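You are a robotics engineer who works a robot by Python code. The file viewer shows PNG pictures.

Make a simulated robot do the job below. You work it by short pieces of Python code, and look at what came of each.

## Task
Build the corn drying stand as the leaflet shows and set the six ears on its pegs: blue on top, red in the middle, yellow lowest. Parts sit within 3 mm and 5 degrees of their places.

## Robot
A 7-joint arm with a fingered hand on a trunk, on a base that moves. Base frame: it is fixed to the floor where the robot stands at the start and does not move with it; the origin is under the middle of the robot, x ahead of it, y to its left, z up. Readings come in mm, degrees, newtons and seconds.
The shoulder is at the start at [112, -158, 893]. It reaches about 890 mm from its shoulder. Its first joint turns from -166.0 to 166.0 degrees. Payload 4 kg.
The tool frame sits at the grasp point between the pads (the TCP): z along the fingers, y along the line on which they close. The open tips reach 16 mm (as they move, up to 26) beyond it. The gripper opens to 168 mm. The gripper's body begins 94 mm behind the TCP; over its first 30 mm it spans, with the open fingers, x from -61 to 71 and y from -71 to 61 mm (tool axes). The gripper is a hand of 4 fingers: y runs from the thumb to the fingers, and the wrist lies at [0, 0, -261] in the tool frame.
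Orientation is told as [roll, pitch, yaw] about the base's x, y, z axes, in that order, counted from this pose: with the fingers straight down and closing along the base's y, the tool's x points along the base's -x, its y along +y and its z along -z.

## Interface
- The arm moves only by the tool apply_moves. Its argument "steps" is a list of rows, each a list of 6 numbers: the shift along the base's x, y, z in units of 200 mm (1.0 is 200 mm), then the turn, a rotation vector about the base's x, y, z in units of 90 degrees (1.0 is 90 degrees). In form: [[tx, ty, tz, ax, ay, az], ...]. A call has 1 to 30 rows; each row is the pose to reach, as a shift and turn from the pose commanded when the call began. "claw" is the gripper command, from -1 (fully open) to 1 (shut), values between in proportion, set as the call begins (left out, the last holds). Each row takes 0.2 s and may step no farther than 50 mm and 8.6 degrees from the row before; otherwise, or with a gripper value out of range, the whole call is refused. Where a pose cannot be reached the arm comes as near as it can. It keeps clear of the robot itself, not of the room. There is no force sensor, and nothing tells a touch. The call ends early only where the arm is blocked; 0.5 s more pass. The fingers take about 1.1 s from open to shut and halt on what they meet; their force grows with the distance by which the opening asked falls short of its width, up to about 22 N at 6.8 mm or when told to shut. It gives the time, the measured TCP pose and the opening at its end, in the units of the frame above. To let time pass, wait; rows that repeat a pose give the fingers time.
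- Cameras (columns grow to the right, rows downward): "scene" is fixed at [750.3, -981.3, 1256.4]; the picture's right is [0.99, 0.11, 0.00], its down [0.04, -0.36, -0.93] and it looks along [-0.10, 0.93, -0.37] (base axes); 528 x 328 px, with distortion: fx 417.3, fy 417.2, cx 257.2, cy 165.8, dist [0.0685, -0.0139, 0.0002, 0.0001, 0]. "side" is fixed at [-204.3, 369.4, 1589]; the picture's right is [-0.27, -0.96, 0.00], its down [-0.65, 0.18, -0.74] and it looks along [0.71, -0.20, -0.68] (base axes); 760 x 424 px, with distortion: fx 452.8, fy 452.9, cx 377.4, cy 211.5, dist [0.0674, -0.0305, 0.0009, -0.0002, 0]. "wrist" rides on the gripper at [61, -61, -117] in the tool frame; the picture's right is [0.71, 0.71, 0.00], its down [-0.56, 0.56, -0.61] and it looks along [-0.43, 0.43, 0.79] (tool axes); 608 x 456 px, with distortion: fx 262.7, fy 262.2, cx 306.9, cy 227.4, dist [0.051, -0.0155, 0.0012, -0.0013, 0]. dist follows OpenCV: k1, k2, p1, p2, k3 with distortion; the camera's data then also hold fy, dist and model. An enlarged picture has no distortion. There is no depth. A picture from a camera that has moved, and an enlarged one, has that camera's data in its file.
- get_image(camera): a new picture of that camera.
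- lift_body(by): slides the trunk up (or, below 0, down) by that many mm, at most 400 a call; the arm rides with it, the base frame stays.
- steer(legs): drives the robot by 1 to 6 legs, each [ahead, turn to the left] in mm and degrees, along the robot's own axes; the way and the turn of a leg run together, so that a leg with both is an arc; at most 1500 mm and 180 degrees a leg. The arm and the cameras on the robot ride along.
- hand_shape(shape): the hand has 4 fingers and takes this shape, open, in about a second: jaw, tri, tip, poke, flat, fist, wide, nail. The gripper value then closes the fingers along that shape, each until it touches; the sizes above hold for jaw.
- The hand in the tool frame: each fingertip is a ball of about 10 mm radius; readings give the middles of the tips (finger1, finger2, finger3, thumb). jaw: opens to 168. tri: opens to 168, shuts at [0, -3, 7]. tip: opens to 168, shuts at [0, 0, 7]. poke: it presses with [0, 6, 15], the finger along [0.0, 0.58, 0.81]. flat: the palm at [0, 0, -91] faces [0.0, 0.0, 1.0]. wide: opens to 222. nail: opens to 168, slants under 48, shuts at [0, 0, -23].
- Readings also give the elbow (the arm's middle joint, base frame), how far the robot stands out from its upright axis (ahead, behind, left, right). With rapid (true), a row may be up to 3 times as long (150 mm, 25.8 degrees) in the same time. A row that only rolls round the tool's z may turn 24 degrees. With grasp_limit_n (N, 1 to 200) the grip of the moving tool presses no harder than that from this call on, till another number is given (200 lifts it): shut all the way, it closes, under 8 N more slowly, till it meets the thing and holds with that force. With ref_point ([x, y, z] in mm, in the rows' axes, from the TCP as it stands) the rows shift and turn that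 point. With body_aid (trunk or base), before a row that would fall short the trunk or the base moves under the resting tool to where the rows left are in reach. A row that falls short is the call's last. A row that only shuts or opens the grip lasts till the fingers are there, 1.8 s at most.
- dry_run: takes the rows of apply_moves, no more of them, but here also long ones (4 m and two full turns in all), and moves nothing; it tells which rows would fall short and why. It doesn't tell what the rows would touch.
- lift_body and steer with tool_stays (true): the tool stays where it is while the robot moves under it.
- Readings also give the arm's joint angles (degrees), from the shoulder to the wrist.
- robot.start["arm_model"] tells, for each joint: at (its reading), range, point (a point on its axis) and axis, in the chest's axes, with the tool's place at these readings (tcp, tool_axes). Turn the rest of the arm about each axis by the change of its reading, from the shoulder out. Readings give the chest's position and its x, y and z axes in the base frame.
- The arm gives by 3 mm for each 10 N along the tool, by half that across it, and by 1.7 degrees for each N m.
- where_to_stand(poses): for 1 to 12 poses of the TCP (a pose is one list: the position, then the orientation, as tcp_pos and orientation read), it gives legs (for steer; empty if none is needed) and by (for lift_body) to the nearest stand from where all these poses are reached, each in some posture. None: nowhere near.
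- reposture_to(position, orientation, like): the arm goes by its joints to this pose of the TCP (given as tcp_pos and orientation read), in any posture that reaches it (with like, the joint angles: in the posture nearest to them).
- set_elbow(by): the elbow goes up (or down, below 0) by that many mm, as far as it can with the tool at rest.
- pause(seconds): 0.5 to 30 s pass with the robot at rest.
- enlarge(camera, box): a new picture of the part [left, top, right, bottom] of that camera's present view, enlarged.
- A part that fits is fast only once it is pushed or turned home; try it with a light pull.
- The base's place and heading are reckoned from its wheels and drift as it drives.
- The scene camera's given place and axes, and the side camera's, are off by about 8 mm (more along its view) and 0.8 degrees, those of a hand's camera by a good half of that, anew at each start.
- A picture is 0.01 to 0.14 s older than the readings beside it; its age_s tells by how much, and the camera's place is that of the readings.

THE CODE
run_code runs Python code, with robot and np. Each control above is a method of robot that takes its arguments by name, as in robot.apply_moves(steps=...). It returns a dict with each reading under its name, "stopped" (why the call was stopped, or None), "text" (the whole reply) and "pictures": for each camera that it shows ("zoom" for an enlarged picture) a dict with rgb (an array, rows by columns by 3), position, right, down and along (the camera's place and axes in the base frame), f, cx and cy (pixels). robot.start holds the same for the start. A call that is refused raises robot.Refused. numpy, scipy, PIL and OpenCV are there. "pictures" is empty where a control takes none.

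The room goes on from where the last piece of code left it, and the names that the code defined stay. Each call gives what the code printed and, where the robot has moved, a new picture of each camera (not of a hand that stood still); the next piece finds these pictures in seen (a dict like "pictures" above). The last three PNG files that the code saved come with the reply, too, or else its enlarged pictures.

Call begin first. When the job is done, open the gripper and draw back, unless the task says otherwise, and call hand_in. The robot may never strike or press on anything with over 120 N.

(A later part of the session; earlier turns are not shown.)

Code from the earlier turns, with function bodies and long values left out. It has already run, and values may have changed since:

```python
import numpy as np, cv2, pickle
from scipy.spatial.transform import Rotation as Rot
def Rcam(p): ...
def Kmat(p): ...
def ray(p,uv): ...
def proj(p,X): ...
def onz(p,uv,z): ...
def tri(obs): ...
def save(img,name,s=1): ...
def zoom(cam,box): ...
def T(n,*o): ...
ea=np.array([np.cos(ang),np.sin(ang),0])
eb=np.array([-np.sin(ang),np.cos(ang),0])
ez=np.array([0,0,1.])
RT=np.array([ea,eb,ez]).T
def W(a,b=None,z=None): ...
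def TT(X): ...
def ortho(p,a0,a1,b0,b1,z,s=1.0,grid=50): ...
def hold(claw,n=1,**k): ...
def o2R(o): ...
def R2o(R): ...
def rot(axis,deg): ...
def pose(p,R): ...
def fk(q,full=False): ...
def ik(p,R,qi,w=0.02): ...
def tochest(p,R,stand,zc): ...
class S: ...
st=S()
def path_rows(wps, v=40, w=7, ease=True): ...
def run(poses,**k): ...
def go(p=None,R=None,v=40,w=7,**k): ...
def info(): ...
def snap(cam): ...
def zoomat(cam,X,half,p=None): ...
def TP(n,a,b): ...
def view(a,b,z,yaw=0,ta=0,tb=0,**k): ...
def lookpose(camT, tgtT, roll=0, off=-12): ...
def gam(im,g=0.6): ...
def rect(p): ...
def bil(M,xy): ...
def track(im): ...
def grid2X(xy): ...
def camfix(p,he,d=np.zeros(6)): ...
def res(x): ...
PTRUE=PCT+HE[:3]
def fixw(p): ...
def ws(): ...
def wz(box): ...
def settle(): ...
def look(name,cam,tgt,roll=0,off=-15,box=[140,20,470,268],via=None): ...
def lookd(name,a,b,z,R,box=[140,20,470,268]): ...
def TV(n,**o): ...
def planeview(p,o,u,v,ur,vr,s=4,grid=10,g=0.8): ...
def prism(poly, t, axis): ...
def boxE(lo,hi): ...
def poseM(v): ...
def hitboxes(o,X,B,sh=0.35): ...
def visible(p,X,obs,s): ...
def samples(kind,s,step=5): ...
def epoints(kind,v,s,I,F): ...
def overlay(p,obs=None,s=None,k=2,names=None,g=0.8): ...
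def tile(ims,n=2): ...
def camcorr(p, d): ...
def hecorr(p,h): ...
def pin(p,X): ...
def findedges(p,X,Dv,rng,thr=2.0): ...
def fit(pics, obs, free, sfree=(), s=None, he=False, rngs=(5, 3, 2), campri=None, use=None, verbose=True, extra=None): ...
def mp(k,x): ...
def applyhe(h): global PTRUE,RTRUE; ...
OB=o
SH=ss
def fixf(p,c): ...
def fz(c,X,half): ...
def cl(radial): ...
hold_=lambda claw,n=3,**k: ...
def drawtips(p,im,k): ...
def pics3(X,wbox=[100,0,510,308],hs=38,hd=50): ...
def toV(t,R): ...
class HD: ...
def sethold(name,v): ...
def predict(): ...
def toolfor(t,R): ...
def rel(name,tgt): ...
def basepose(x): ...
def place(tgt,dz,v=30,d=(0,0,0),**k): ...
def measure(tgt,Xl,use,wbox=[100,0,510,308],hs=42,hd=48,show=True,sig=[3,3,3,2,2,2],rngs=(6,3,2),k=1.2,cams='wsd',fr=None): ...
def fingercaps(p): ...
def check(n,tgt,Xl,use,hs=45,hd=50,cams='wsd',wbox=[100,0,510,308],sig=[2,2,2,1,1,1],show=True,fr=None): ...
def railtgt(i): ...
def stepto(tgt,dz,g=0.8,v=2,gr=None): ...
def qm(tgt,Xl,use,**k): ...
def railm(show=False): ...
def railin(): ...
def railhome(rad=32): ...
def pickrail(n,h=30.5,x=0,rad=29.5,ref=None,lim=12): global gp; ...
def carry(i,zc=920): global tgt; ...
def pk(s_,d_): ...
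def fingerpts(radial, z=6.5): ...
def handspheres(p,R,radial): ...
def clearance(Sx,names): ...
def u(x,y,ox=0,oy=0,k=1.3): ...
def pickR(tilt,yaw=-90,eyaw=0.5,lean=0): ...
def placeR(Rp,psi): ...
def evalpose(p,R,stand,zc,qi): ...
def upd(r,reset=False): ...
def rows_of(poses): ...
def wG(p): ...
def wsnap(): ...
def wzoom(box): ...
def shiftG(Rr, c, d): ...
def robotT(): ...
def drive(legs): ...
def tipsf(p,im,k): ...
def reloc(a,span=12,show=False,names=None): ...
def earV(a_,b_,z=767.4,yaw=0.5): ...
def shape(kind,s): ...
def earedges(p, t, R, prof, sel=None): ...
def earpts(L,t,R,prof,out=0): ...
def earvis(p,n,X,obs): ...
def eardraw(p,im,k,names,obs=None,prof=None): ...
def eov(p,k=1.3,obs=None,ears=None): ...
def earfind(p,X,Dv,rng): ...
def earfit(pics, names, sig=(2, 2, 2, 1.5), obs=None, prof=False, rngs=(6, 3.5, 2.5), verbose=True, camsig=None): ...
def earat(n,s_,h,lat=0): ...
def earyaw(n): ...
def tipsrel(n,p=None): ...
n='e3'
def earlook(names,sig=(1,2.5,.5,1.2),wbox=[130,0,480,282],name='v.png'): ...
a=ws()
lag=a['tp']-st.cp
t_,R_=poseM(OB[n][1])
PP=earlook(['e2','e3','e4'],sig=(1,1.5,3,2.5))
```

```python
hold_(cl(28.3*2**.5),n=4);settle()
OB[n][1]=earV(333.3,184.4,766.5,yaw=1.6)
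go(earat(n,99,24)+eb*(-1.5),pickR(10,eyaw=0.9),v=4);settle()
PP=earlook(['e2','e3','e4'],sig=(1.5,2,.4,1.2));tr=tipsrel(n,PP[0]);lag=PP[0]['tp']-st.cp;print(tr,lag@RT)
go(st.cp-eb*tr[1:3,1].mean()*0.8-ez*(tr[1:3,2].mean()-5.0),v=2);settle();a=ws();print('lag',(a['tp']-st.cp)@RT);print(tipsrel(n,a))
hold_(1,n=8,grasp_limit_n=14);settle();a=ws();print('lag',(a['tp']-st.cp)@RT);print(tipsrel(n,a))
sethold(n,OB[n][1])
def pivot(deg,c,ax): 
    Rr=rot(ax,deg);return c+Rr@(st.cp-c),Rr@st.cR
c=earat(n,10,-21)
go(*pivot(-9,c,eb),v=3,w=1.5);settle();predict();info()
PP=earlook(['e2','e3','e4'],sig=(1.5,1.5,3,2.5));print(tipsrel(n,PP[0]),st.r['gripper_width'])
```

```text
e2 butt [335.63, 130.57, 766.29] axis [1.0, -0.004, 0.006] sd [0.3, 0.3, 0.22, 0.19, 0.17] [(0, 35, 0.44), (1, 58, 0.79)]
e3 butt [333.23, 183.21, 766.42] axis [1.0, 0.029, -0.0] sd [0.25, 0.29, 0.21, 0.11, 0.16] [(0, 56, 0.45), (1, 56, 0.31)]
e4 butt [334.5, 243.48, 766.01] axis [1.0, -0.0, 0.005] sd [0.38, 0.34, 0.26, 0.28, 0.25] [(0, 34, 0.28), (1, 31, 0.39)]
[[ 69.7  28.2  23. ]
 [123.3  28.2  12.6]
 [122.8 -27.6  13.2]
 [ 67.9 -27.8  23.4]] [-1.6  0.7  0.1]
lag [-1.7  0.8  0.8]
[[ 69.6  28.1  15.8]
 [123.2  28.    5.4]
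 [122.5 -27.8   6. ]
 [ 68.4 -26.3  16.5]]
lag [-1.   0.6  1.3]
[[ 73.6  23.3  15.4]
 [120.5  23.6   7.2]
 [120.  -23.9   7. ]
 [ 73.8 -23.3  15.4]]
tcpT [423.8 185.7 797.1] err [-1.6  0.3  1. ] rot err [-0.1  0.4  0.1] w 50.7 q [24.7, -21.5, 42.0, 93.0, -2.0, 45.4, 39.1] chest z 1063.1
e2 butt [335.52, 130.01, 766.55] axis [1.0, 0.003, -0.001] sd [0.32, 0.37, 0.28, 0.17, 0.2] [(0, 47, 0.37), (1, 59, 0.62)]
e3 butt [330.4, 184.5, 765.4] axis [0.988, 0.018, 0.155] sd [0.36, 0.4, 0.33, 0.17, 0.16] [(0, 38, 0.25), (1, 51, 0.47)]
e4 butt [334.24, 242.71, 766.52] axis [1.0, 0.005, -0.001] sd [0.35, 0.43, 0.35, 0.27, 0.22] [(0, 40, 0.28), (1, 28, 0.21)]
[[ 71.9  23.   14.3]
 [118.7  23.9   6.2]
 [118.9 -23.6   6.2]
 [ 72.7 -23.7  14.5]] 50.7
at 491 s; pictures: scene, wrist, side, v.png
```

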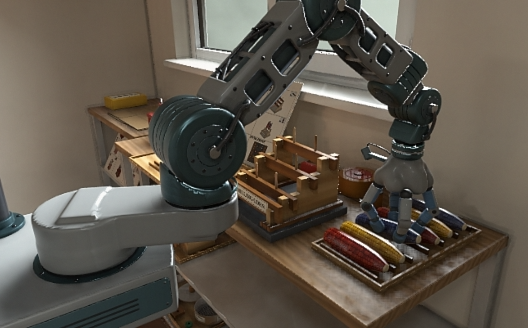

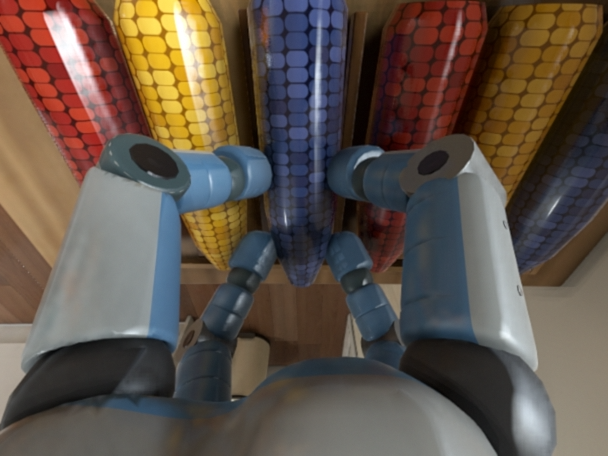

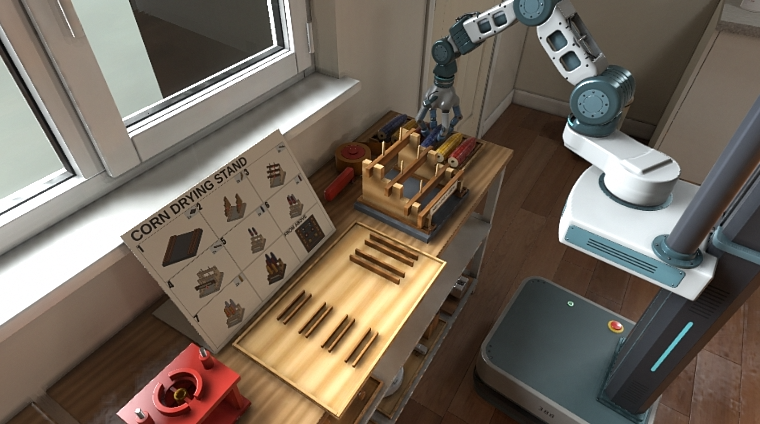

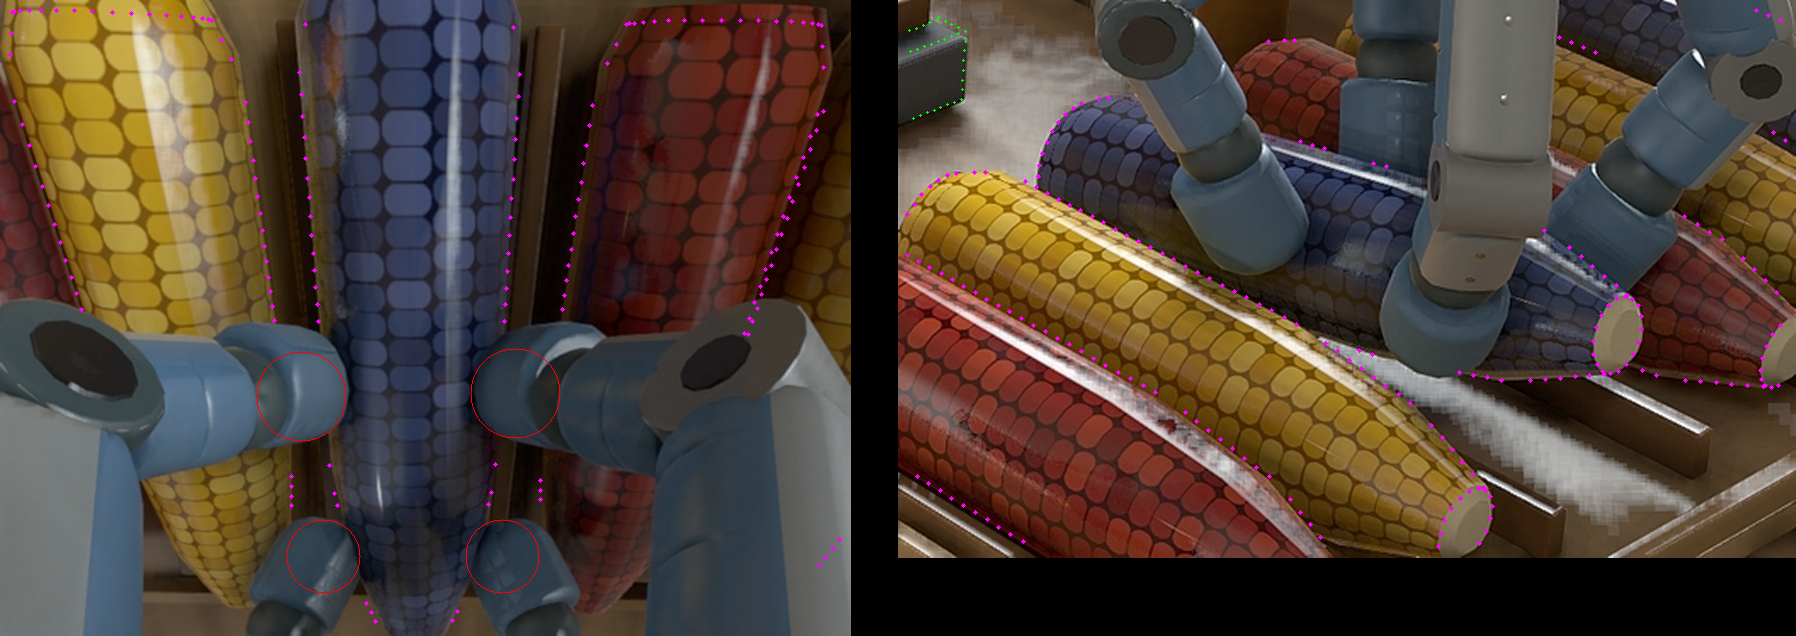

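```python
sethold(n,OB[n][1]);dirn=rot(ez,0.43)@ea
go(st.cp+dirn*35,v=4);settle();predict()
PP=earlook(['e3'],sig=(2,1.5,2,2));print(tipsrel(n,PP[0]),st.r['gripper_width']);sethold(n,OB[n][1])
assert tipsrel(n,PP[0])[1:3,2].max()<9
go(st.cp+dirn*(405-TT(poseM(OB[n][1])[0])[0]),v=4);settle();predict()
PP=earlook(['e3'],sig=(2,1.5,2,2));print(tipsrel(n,PP[0]),st.r['gripper_width']);sethold(n,OB[n][1])
```

```text
e3 butt [364.87, 184.79, 765.63] axis [0.988, 0.023, 0.153] sd [0.34, 0.45, 0.34, 0.14, 0.17] [(0, 41, 0.4), (1, 54, 0.56)]
[[ 73.3  22.8  14.9]
 [120.2  23.4   6.9]
 [120.1 -24.1   6.9]
 [ 73.9 -23.9  15.1]] 51.1
e3 butt [404.16, 186.32, 764.34] axis [0.988, 0.022, 0.154] sd [0.3, 0.44, 0.32, 0.13, 0.14] [(0, 42, 0.47), (1, 66, 0.41)]
[[ 73.8  22.5  15.7]
 [120.6  23.1   7.5]
 [120.5 -24.4   7.5]
 [ 74.3 -24.2  15.9]] 50.4
at 498 s; pictures: scene, wrist, side, v.png
```

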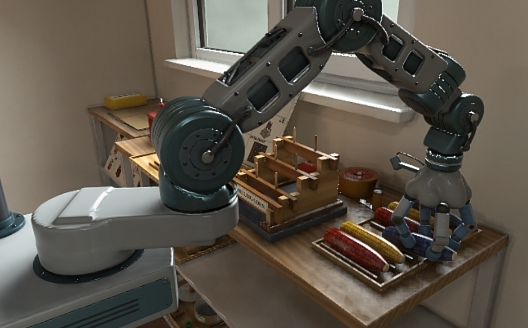

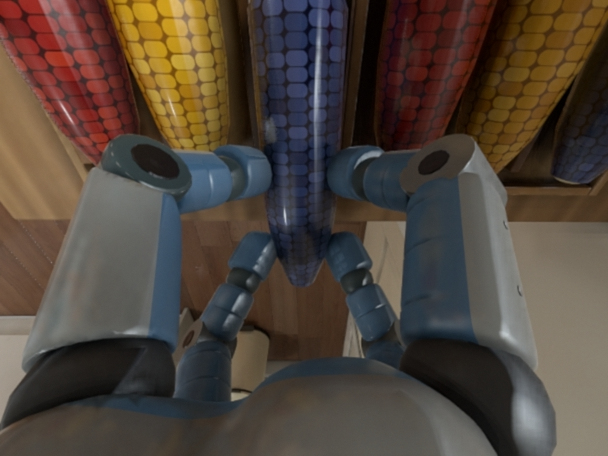

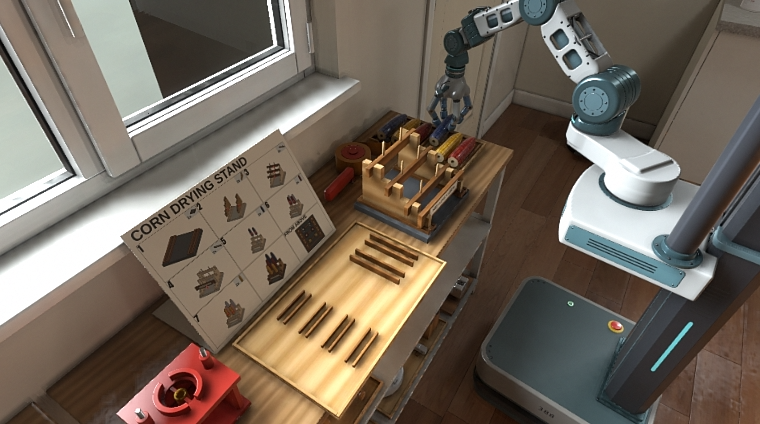

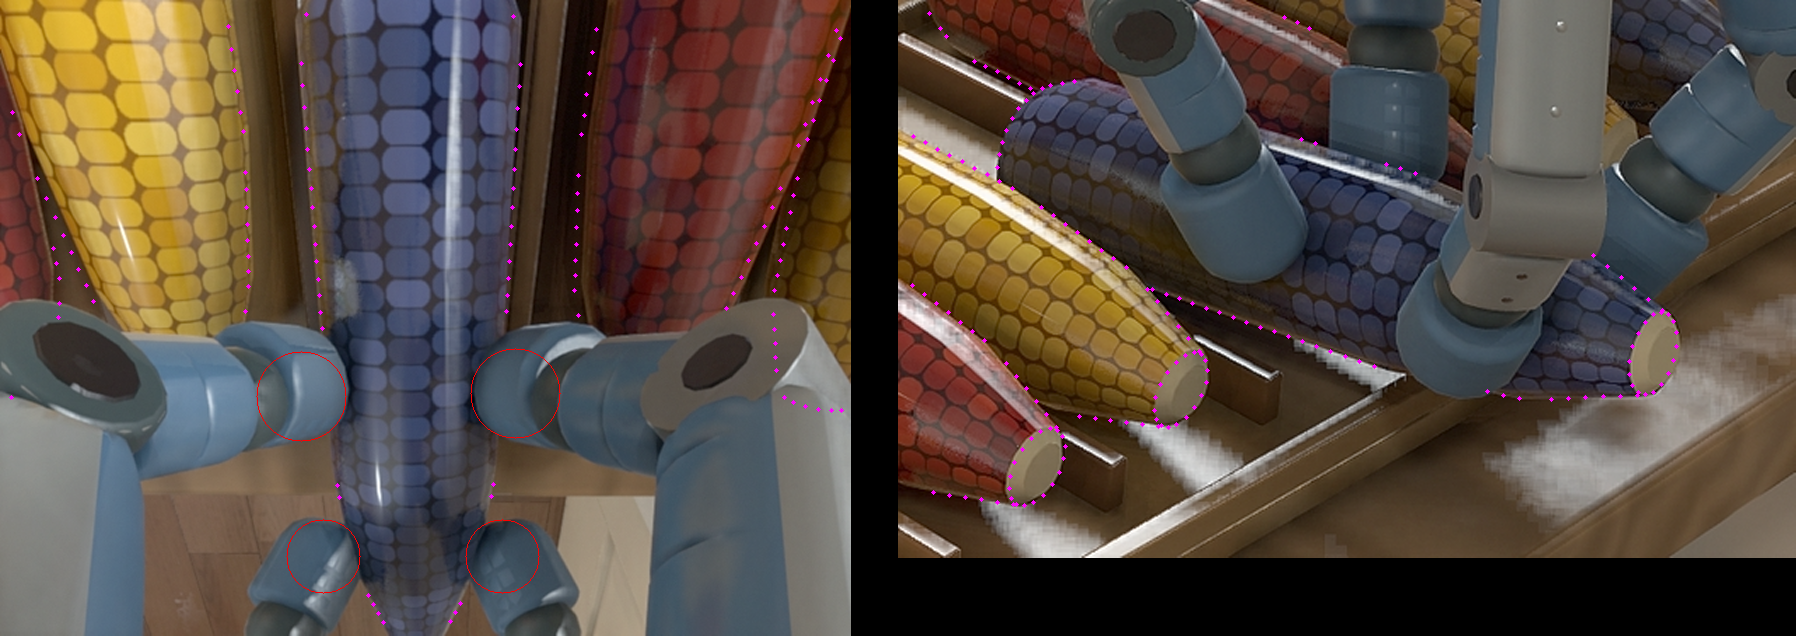

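```python
def earframe(n):
    t,R=poseM(OB[n][1]);ax=R[:,2];lt=np.cross(ez,ax);lt/=np.linalg.norm(lt);return t,np.array([ax,lt,np.cross(ax,lt)]).T
def grasp_pose(n,s_,h,tilt,lat=0,lean=0):
    t,F=earframe(n);R=F@RT.T@pickR(tilt,eyaw=0,lean=lean);return t+F@[s_,lat,h]-R[:,2]*6.5,R
t_,F=earframe(n);c=t_+F@[10,0,-21]
go(*pivot(2.6,c,eb),v=2,w=1);settle();predict()
hold_(cl(31.8*2**.5),n=4);settle()
PP=earlook(['e3'],sig=(2,2,2,2));print(tipsrel(n,PP[0]),(PP[0]['tp']-st.cp)@RT)
```

```text
e3 butt [405.8, 185.47, 765.37] axis [0.995, 0.015, 0.096] sd [0.29, 0.43, 0.3, 0.1, 0.14] [(0, 68, 0.47), (1, 70, 0.3)]
[[ 65.6  31.4  17.2]
 [127.6  31.8   6.1]
 [127.9 -31.9   7.3]
 [ 65.  -32.2  16.2]] [-1.7  0.4  0.7]
at 502 s; pictures: scene, wrist, side, v.png
```

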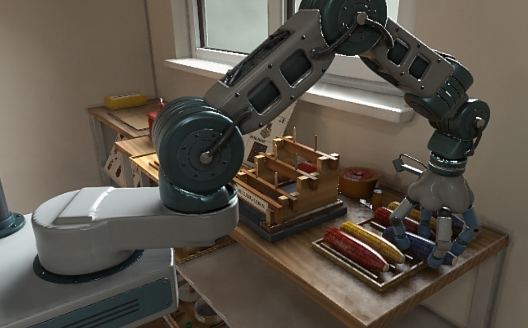

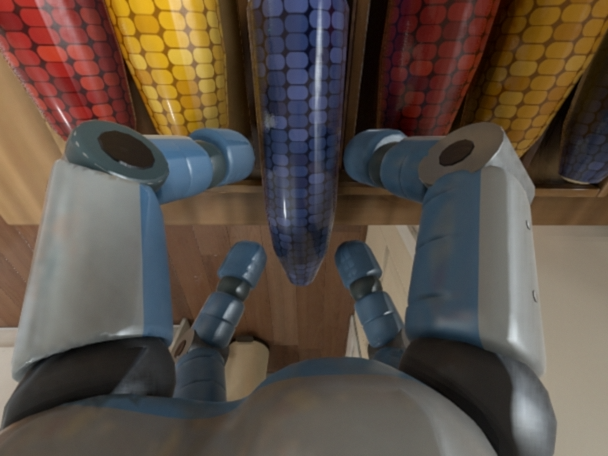

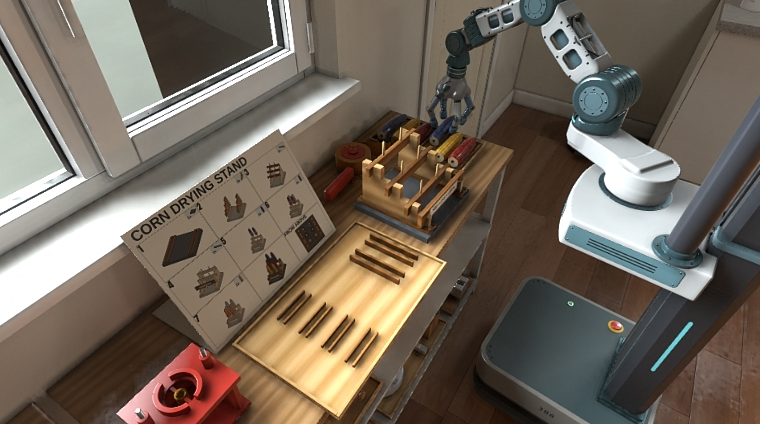

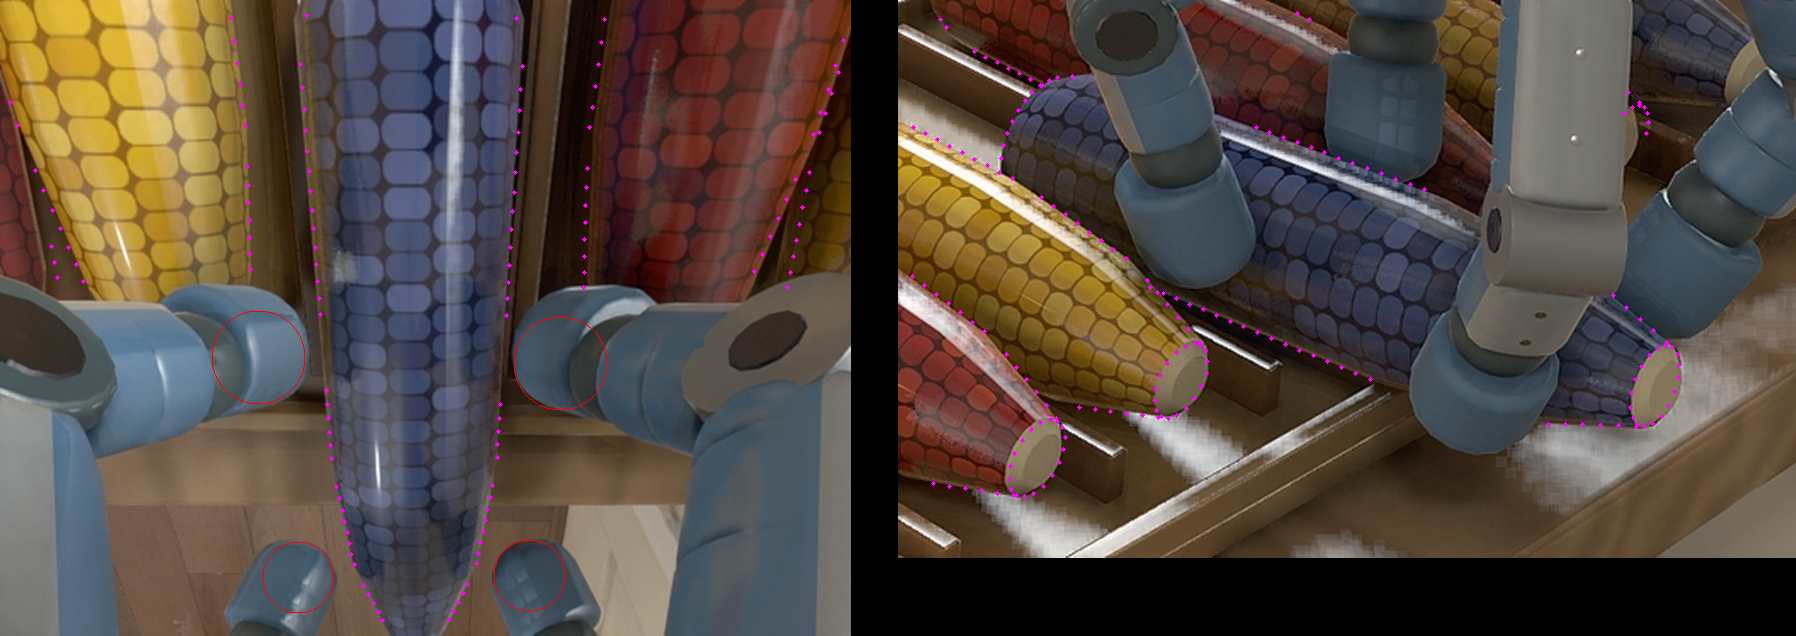

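```python
lag=PP[0]['tp']-st.cp
p_,R_=grasp_pose(n,94.5,0.3,1.5)
go(p_-lag*0.8,R_,v=2.5,w=2);settle();a=ws();print('lag',(a['tp']-st.cp)@RT);print(tipsrel(n,a))
hold_(1,n=8,grasp_limit_n=16);settle();a=ws();print('lag',(a['tp']-st.cp)@RT);print(tipsrel(n,a))
sethold(n,OB[n][1])
go(st.cp+[0,0,8],v=2);settle();predict()
PP=earlook(['e3'],sig=(2,2,3,2));print(tipsrel(n,PP[0]),st.r['gripper_width'])
```

```text
lag [-0.9  1.7  2. ]
[[ 63.5  32.8   3.6]
 [126.7  33.7   0.2]
 [126.9 -30.    1.1]
 [ 63.4 -30.4   1.9]]
lag [-0.9  1.8  1.6]
[[ 68.2  28.1   2.8]
 [118.4  24.2   1.3]
 [119.1 -22.2   1.9]
 [ 67.8 -27.    4.1]]
e3 butt [404.25, 186.28, 773.18] axis [0.995, 0.018, 0.099] sd [0.3, 0.44, 0.32, 0.12, 0.16] [(0, 42, 0.6), (1, 64, 0.43)]
[[ 68.8  26.8   1.8]
 [118.9  22.8   0.3]
 [119.5 -23.6   0.8]
 [ 68.1 -28.2   3.2]] 59.5
at 509 s; pictures: scene, wrist, side, v.png
```

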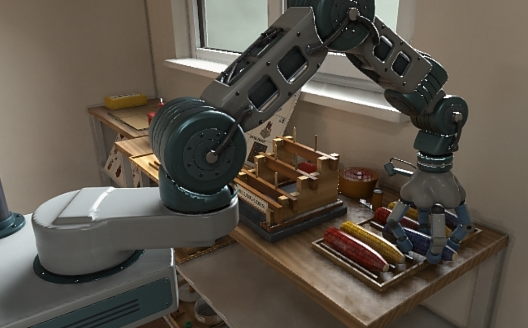

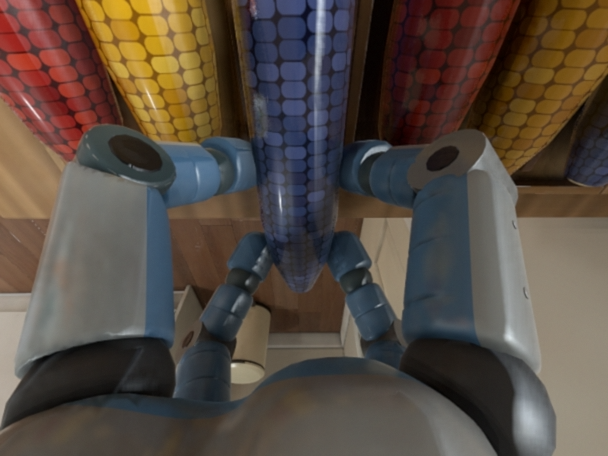

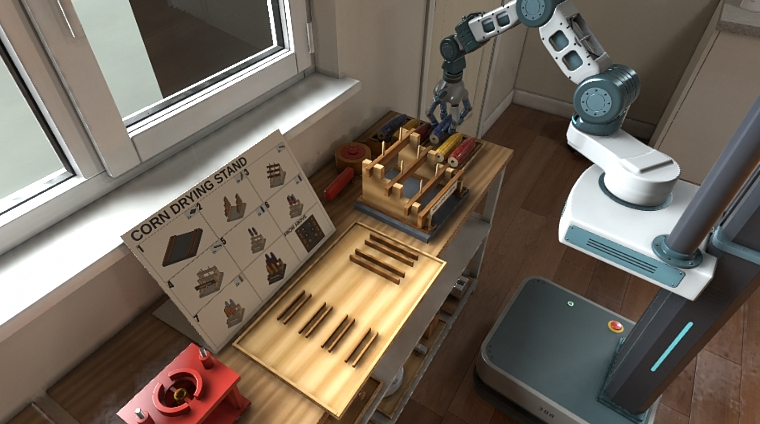

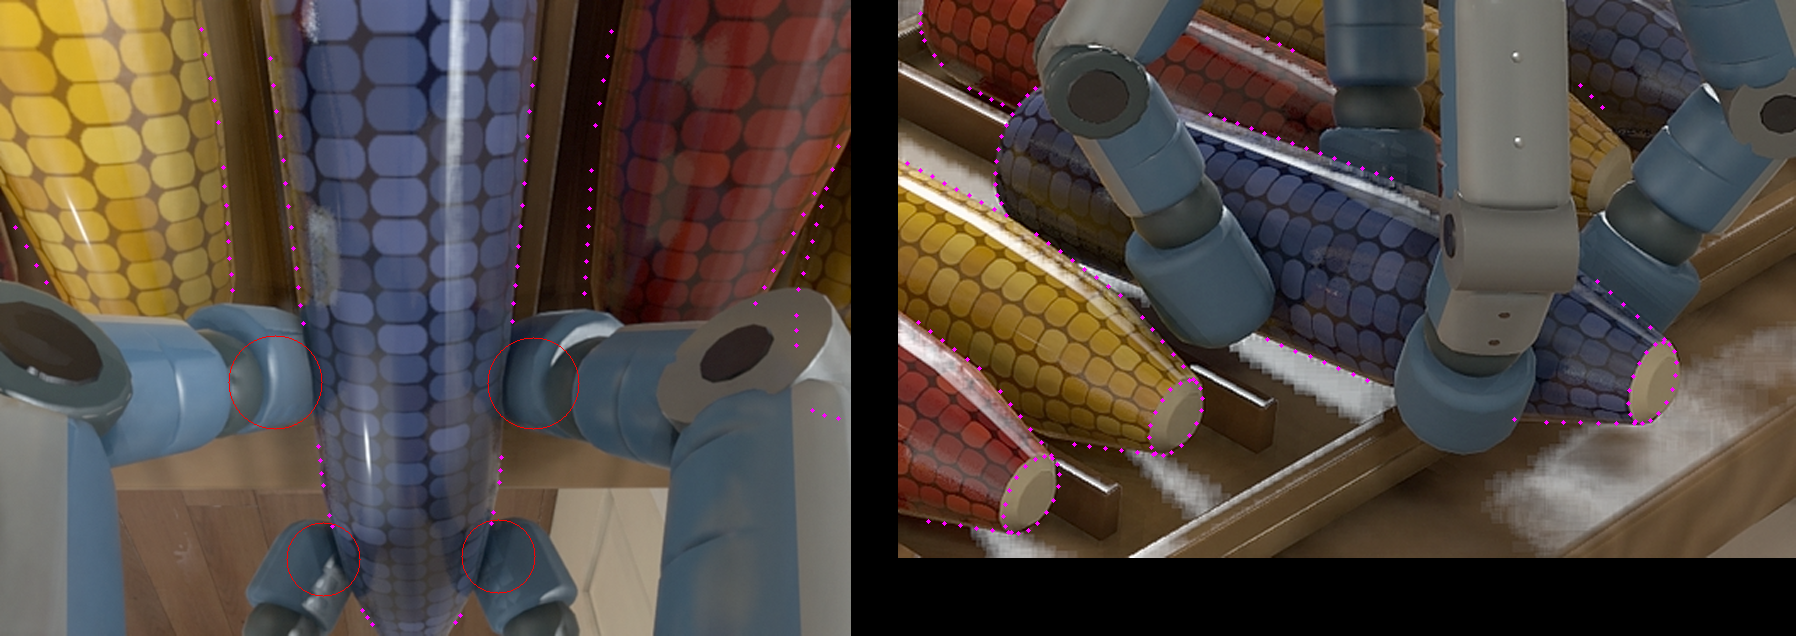

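```python
sethold(n,OB[n][1]);ref=wz([190,0,420,300])
go(st.cp+[0,0,35],v=5);go(W(450,150,880),v=15);settle();predict()
def slip():
    a=wz([190,0,420,300]);g=lambda p: cv2.cvtColor(p['rgb'],cv2.COLOR_RGB2GRAY).astype(np.float32)
    H,Wd=a['rgb'].shape[:2];out=[]
    for y in (60,200):
        t=g(ref)[y:y+60,Wd//2-45:Wd//2+5];c=cv2.matchTemplate(g(a)[y-14:y+74,Wd//2-59:Wd//2+19],t,cv2.TM_CCOEFF_NORMED);iy,ix=np.unravel_index(c.argmax(),c.shape);out.append((int(ix-14),int(iy-14),round(float(c.max()),2)))
    print('slip px',out,'w',st.r['gripper_width']);return a
a=slip()
def pegpos(r,side): return mp(r,[42*side,0,SH['rH']+0.3])
def upright(psi=0):
    # ear orientation: axis up, with the hand pointing along +b turned by psi
    zt=HD.R.T@np.array([0,0,1.]);ang=np.degrees(np.arctan2(zt[1],zt[0]))
    return RT@rot(ez,90+psi-ang)
Ru=upright();pT,RTl=toolfor(pegpos('r2',-1)+[0,0,60],Ru)
print(TT(pT),RTl[:,2]@RT,(RTl@PTRUE)@RT)
Rmid=rot(ea,-90)@RTl
wps=[(W(420,90,930),Rmid),(W(390,110,1000),rot(ea,-45)@RTl),(W(370,150,1050),RTl),(pT,RTl),(pT-[0,0,60],RTl)]
print(robot.dry_run(steps=rows_of(wps))['text'])
save(tile([ref['rgb'],a['rgb']]),'v.png')
```

```text
slip px [(0, 0, 0.94), (0, 0, 0.88)] w 59.5
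[  94.8  175.2 1053. ] [-0.  1. -0.] [  -4.2 -115.6  -81.5]
every row is in reach
fingertips at the last pose, as now bent (base frame): [[724.0, 99.0, 968.0], [727.0, 98.0, 1017.0], [757.0, 61.0, 1018.0], [758.0, 57.0, 966.0]]
at 514 s; pictures: scene, wrist, side, v.png
```

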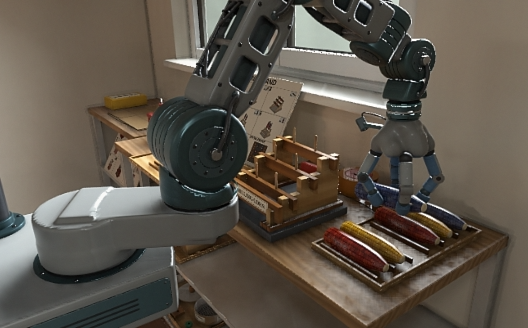

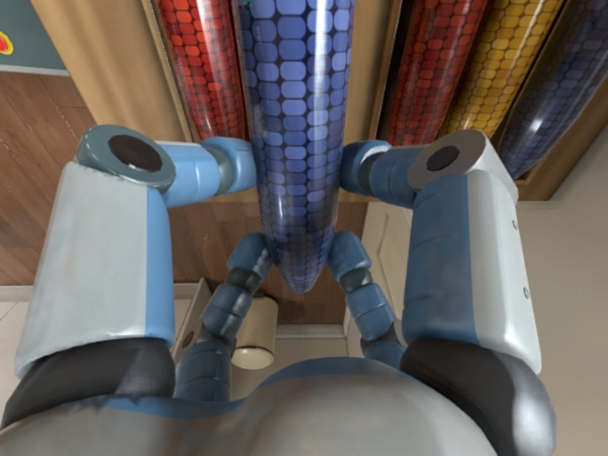

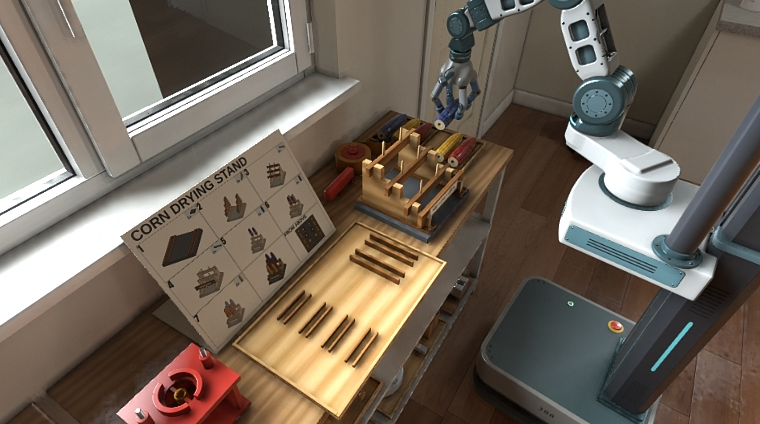

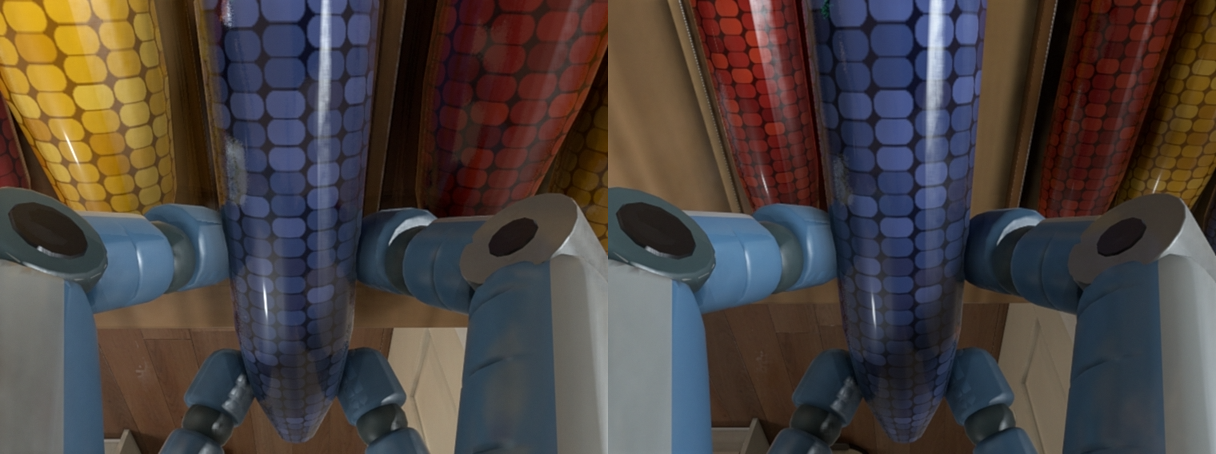

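```python
def safego(p,R,v=20,w=5):
    ps=path_rows([(np.array(p,float),R)],v,w)
    for i in range(0,len(ps),30):
        d=robot.dry_run(steps=rows_of(ps[i:i+30]))['text']
        if not d.startswith('every row'): raise RuntimeError(d)
        run(ps[i:i+30])
    settle()
for p_,R_ in wps[:3]:
    safego(p_,R_);info();slip()
predict()
```

```text
tcpT [419.8  91.2 930.7] err [-0.2  1.2  0.7] rot err [ 0.   0.2 -0.2] w 59.5 q [37.6, -40.2, 13.5, 107.9, -0.3, 60.2, -44.9] chest z 1062.9
slip px [(-1, -1, 0.87), (0, -1, 0.64)] w 59.5
tcpT [ 390.5  109.7 1000.2] err [ 0.5 -0.3  0.2] rot err [-0.2 -0.1 -0. ] w 59.9 q [45.7, -64.8, -16.6, 141.7, 11.3, 12.6, -35.4] chest z 1063.1
slip px [(0, -1, 0.7), (0, -1, 0.76)] w 59.9
tcpT [ 369.1  150.1 1050.9] err [-0.9  0.1  0.9] rot err [ 0.1  0.1 -0. ] w 59.9 q [80.4, -119.6, 28.6, 132.4, 63.8, -49.0, 13.3] chest z 1064.1
slip px [(-1, -2, 0.78), (-1, -1, 0.98)] w 59.9
at 526 s; pictures: scene, wrist, side, 775_zoom.png, 779_zoom.png, 783_zoom.png
```

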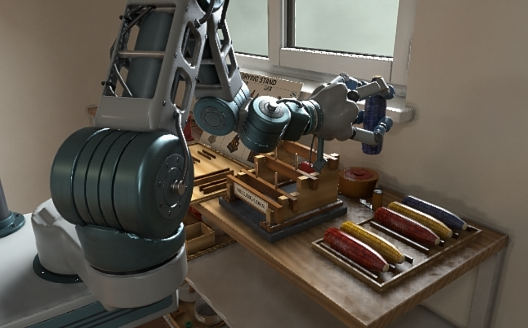

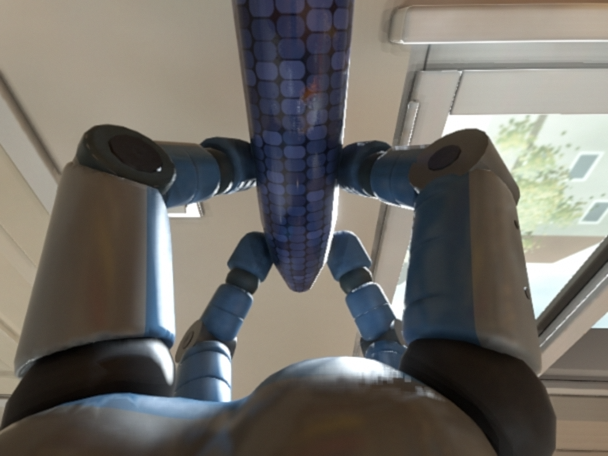

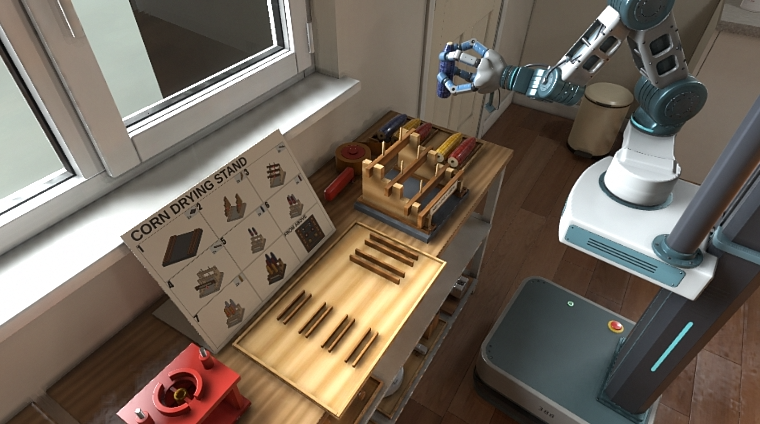

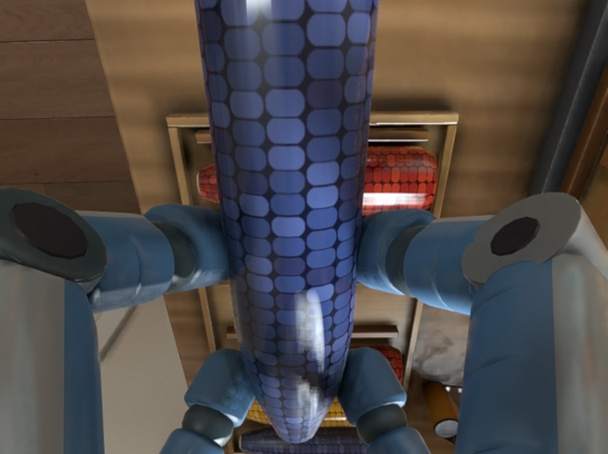

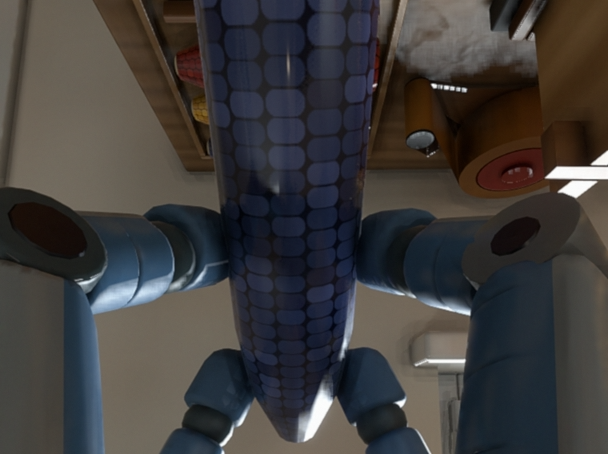

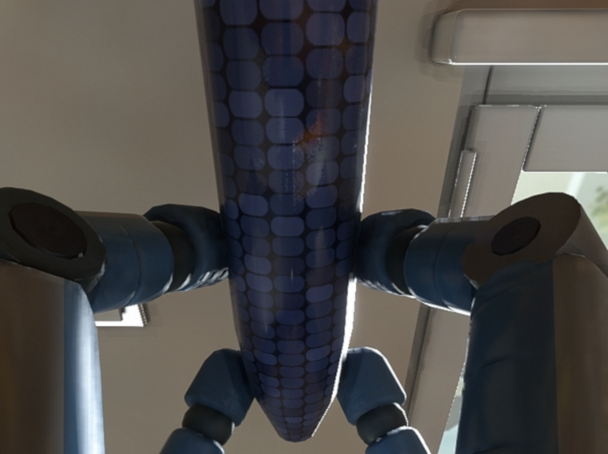

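```python
def earerr(n,pg):
    t,R=poseM(OB[n][1]);ax=R[:,2]@RT;return np.r_[(t-pg)@RT,np.degrees(ax[:2])]
def earm(pg,show=True,sig=(2,2,2,1.2),rngs=(7,4,2.5),name=None,wrist=True,hs=38,hd=36):
    n=name or HD.name
    if name is None: predict()
    t,R=poseM(OB[n][1]);X=t+R[:,2]*52
    ps=[fz('scene',X,hs),fz('side',X,hd)]
    for p in ps: p['hand']=(st.p.copy(),st.R.copy(),st.r['fingertips'])
    if wrist and name is None: ps.append(wz([170,0,440,320]))
    o,_,PP=earfit(ps,[n],sig=sig,rngs=rngs,camsig=0.8)
    if name is None: sethold(n,o[n][1])
    else: OB[n]=o[n]
    e=earerr(n,pg);print('ERR a,b,z,tilt_a,tilt_b',e.round(2).tolist())
    if show:
        ims=[]
        for p,k in zip(PP[:2],(1.75,1.35)):
            im=eov(p,k,ears=[n])
            for zz in(0,41): q=(proj(p,pg+[0,0,zz])+.5)*k-.5;cv2.drawMarker(im,(int(q[0]),int(q[1])),(0,255,255),cv2.MARKER_CROSS,9,1)
            ims.append(im)
        ims=[np.pad(ims[0],((0,0),(0,0),(0,0))),ims[1]];h_=max(i.shape[0] for i in ims)
        save(np.hstack([np.pad(i,((0,h_-i.shape[0]),(0,0),(0,0))) for i in ims]),'v.png')
    return e
pg=pegpos('r2',-1)
safego(pT+[0,0,3],RTl,v=20);info();slip()
e=earm(pg)
```

```text
tcpT [  93.7  176.  1056.3] err [-1.1  0.8  0.3] rot err [0.  0.  0.1] w 59.4 q [48.5, -122.0, 46.9, 92.9, 75.8, -13.7, 3.1] chest z 1063.7
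slip px [(-1, -2, 0.83), (-1, -1, 0.92)] w 59.4
e3 butt [94.58, 181.09, 957.26] axis [0.002, -0.0, 1.0] sd [0.19, 0.14, 0.21, 0.16, 0.19] [(0, 54, 0.57), (1, 52, 0.46), (2, 41, 0.89)]
ERR a,b,z,tilt_a,tilt_b [1.27, -0.04, 61.74, 0.12, -0.01]
at 530 s; pictures: scene, wrist, side, v.png
```

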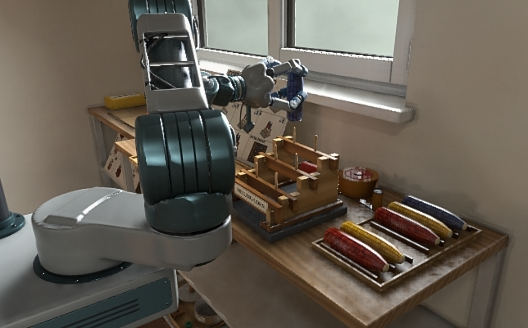

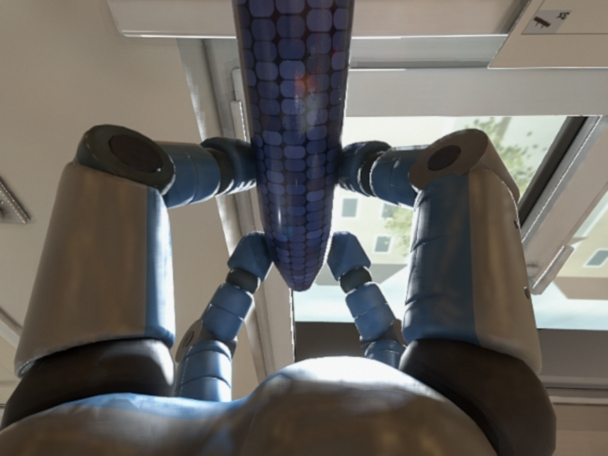

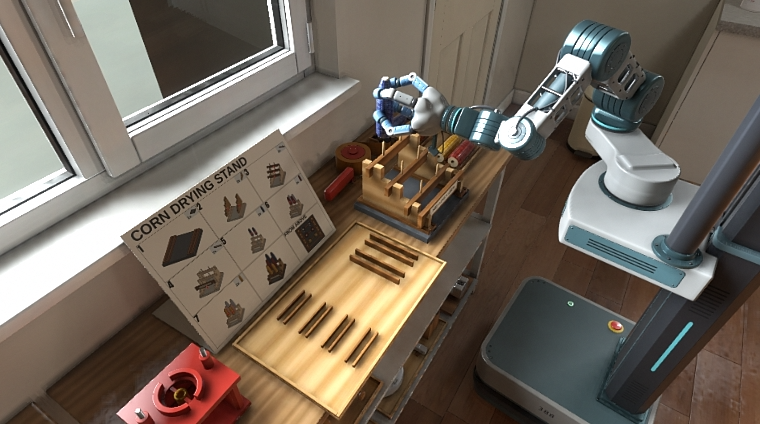

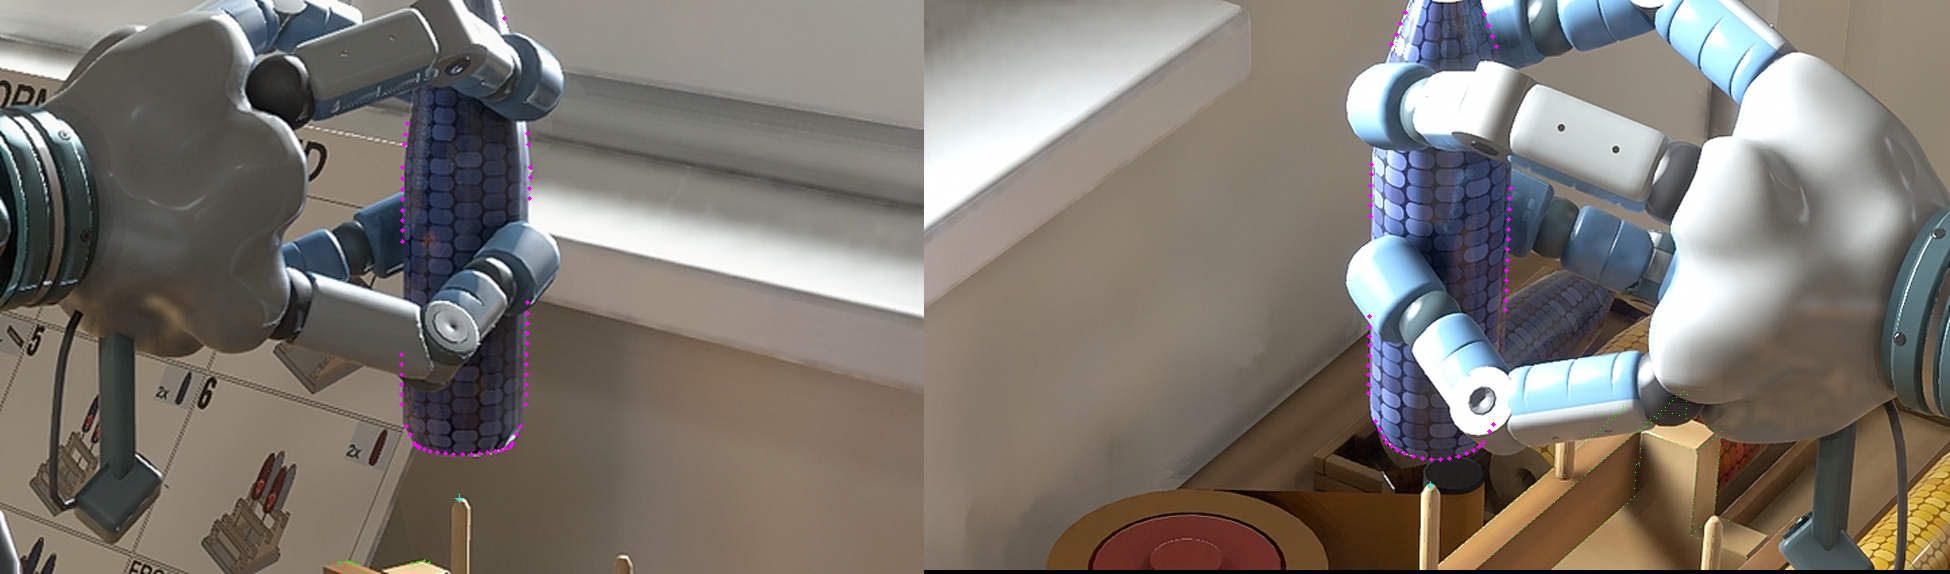

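```python
def pegpos(r,side): return mp(r,[42*side+0.5,0,SH['rH']+0.3])+eb*0.2
pg=pegpos('r2',-1)
p_=fz('scene',poseM(OB[n][1])[0]+[0,0,52],38);camc=st.p+st.R@PTRUE
d=ray(p_,(112/1.75,541/1.75));tt=((camc-p_['position'])[:2]@d[:2])/(d[:2]@d[:2]);low=p_['position']+d*tt
print('camera lowest',TT(low),'below TCP',st.p[2]-low[2],'at the end',low[2]-62,'low peg top',pegpos('r0',-1)[2]+41)
def earstep(pg,dz,g=0.9,v=3,gr=0.8):
    t,R=poseM(OB[HD.name][1]);ax=R[:,2];rv=np.cross(ax,ez)
    R2=Rot.from_rotvec(rv*gr).as_matrix()@R;t2=pg+(t-pg)*[1-g,1-g,0]+[0,0,dz]
    go(*toolfor(t2,R2),v=v,w=1);settle();predict()
earstep(pg,46,v=4);e=earm(pg,rngs=(5,3,2.5),show=False)
assert np.hypot(e[0],e[1])<1.8
earstep(pg,36,g=0.7,v=2);e=earm(pg,rngs=(5,3,2.5));slip()
```

```text
camera lowest [ 80.4  46.1 941.4] below TCP 114.86100683395352 at the end 879.4389931660464 low peg top 866.4607534073419
e3 butt [93.18, 180.8, 941.7] axis [0.003, 0.002, 1.0] sd [0.2, 0.15, 0.19, 0.16, 0.18] [(0, 51, 0.59), (1, 52, 0.42), (2, 41, 0.88)]
ERR a,b,z,tilt_a,tilt_b [-0.63, -0.52, 46.18, 0.16, 0.09]
e3 butt [93.22, 181.5, 931.75] axis [0.007, 0.001, 1.0] sd [0.18, 0.14, 0.19, 0.17, 0.19] [(0, 53, 0.41), (1, 50, 0.43), (2, 49, 0.83)]
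ERR a,b,z,tilt_a,tilt_b [-0.58, 0.18, 36.23, 0.42, 0.06]
slip px [(-1, -2, 0.87), (-1, -1, 0.92)] w 59.2
at 535 s; pictures: scene, wrist, side, v.png
```

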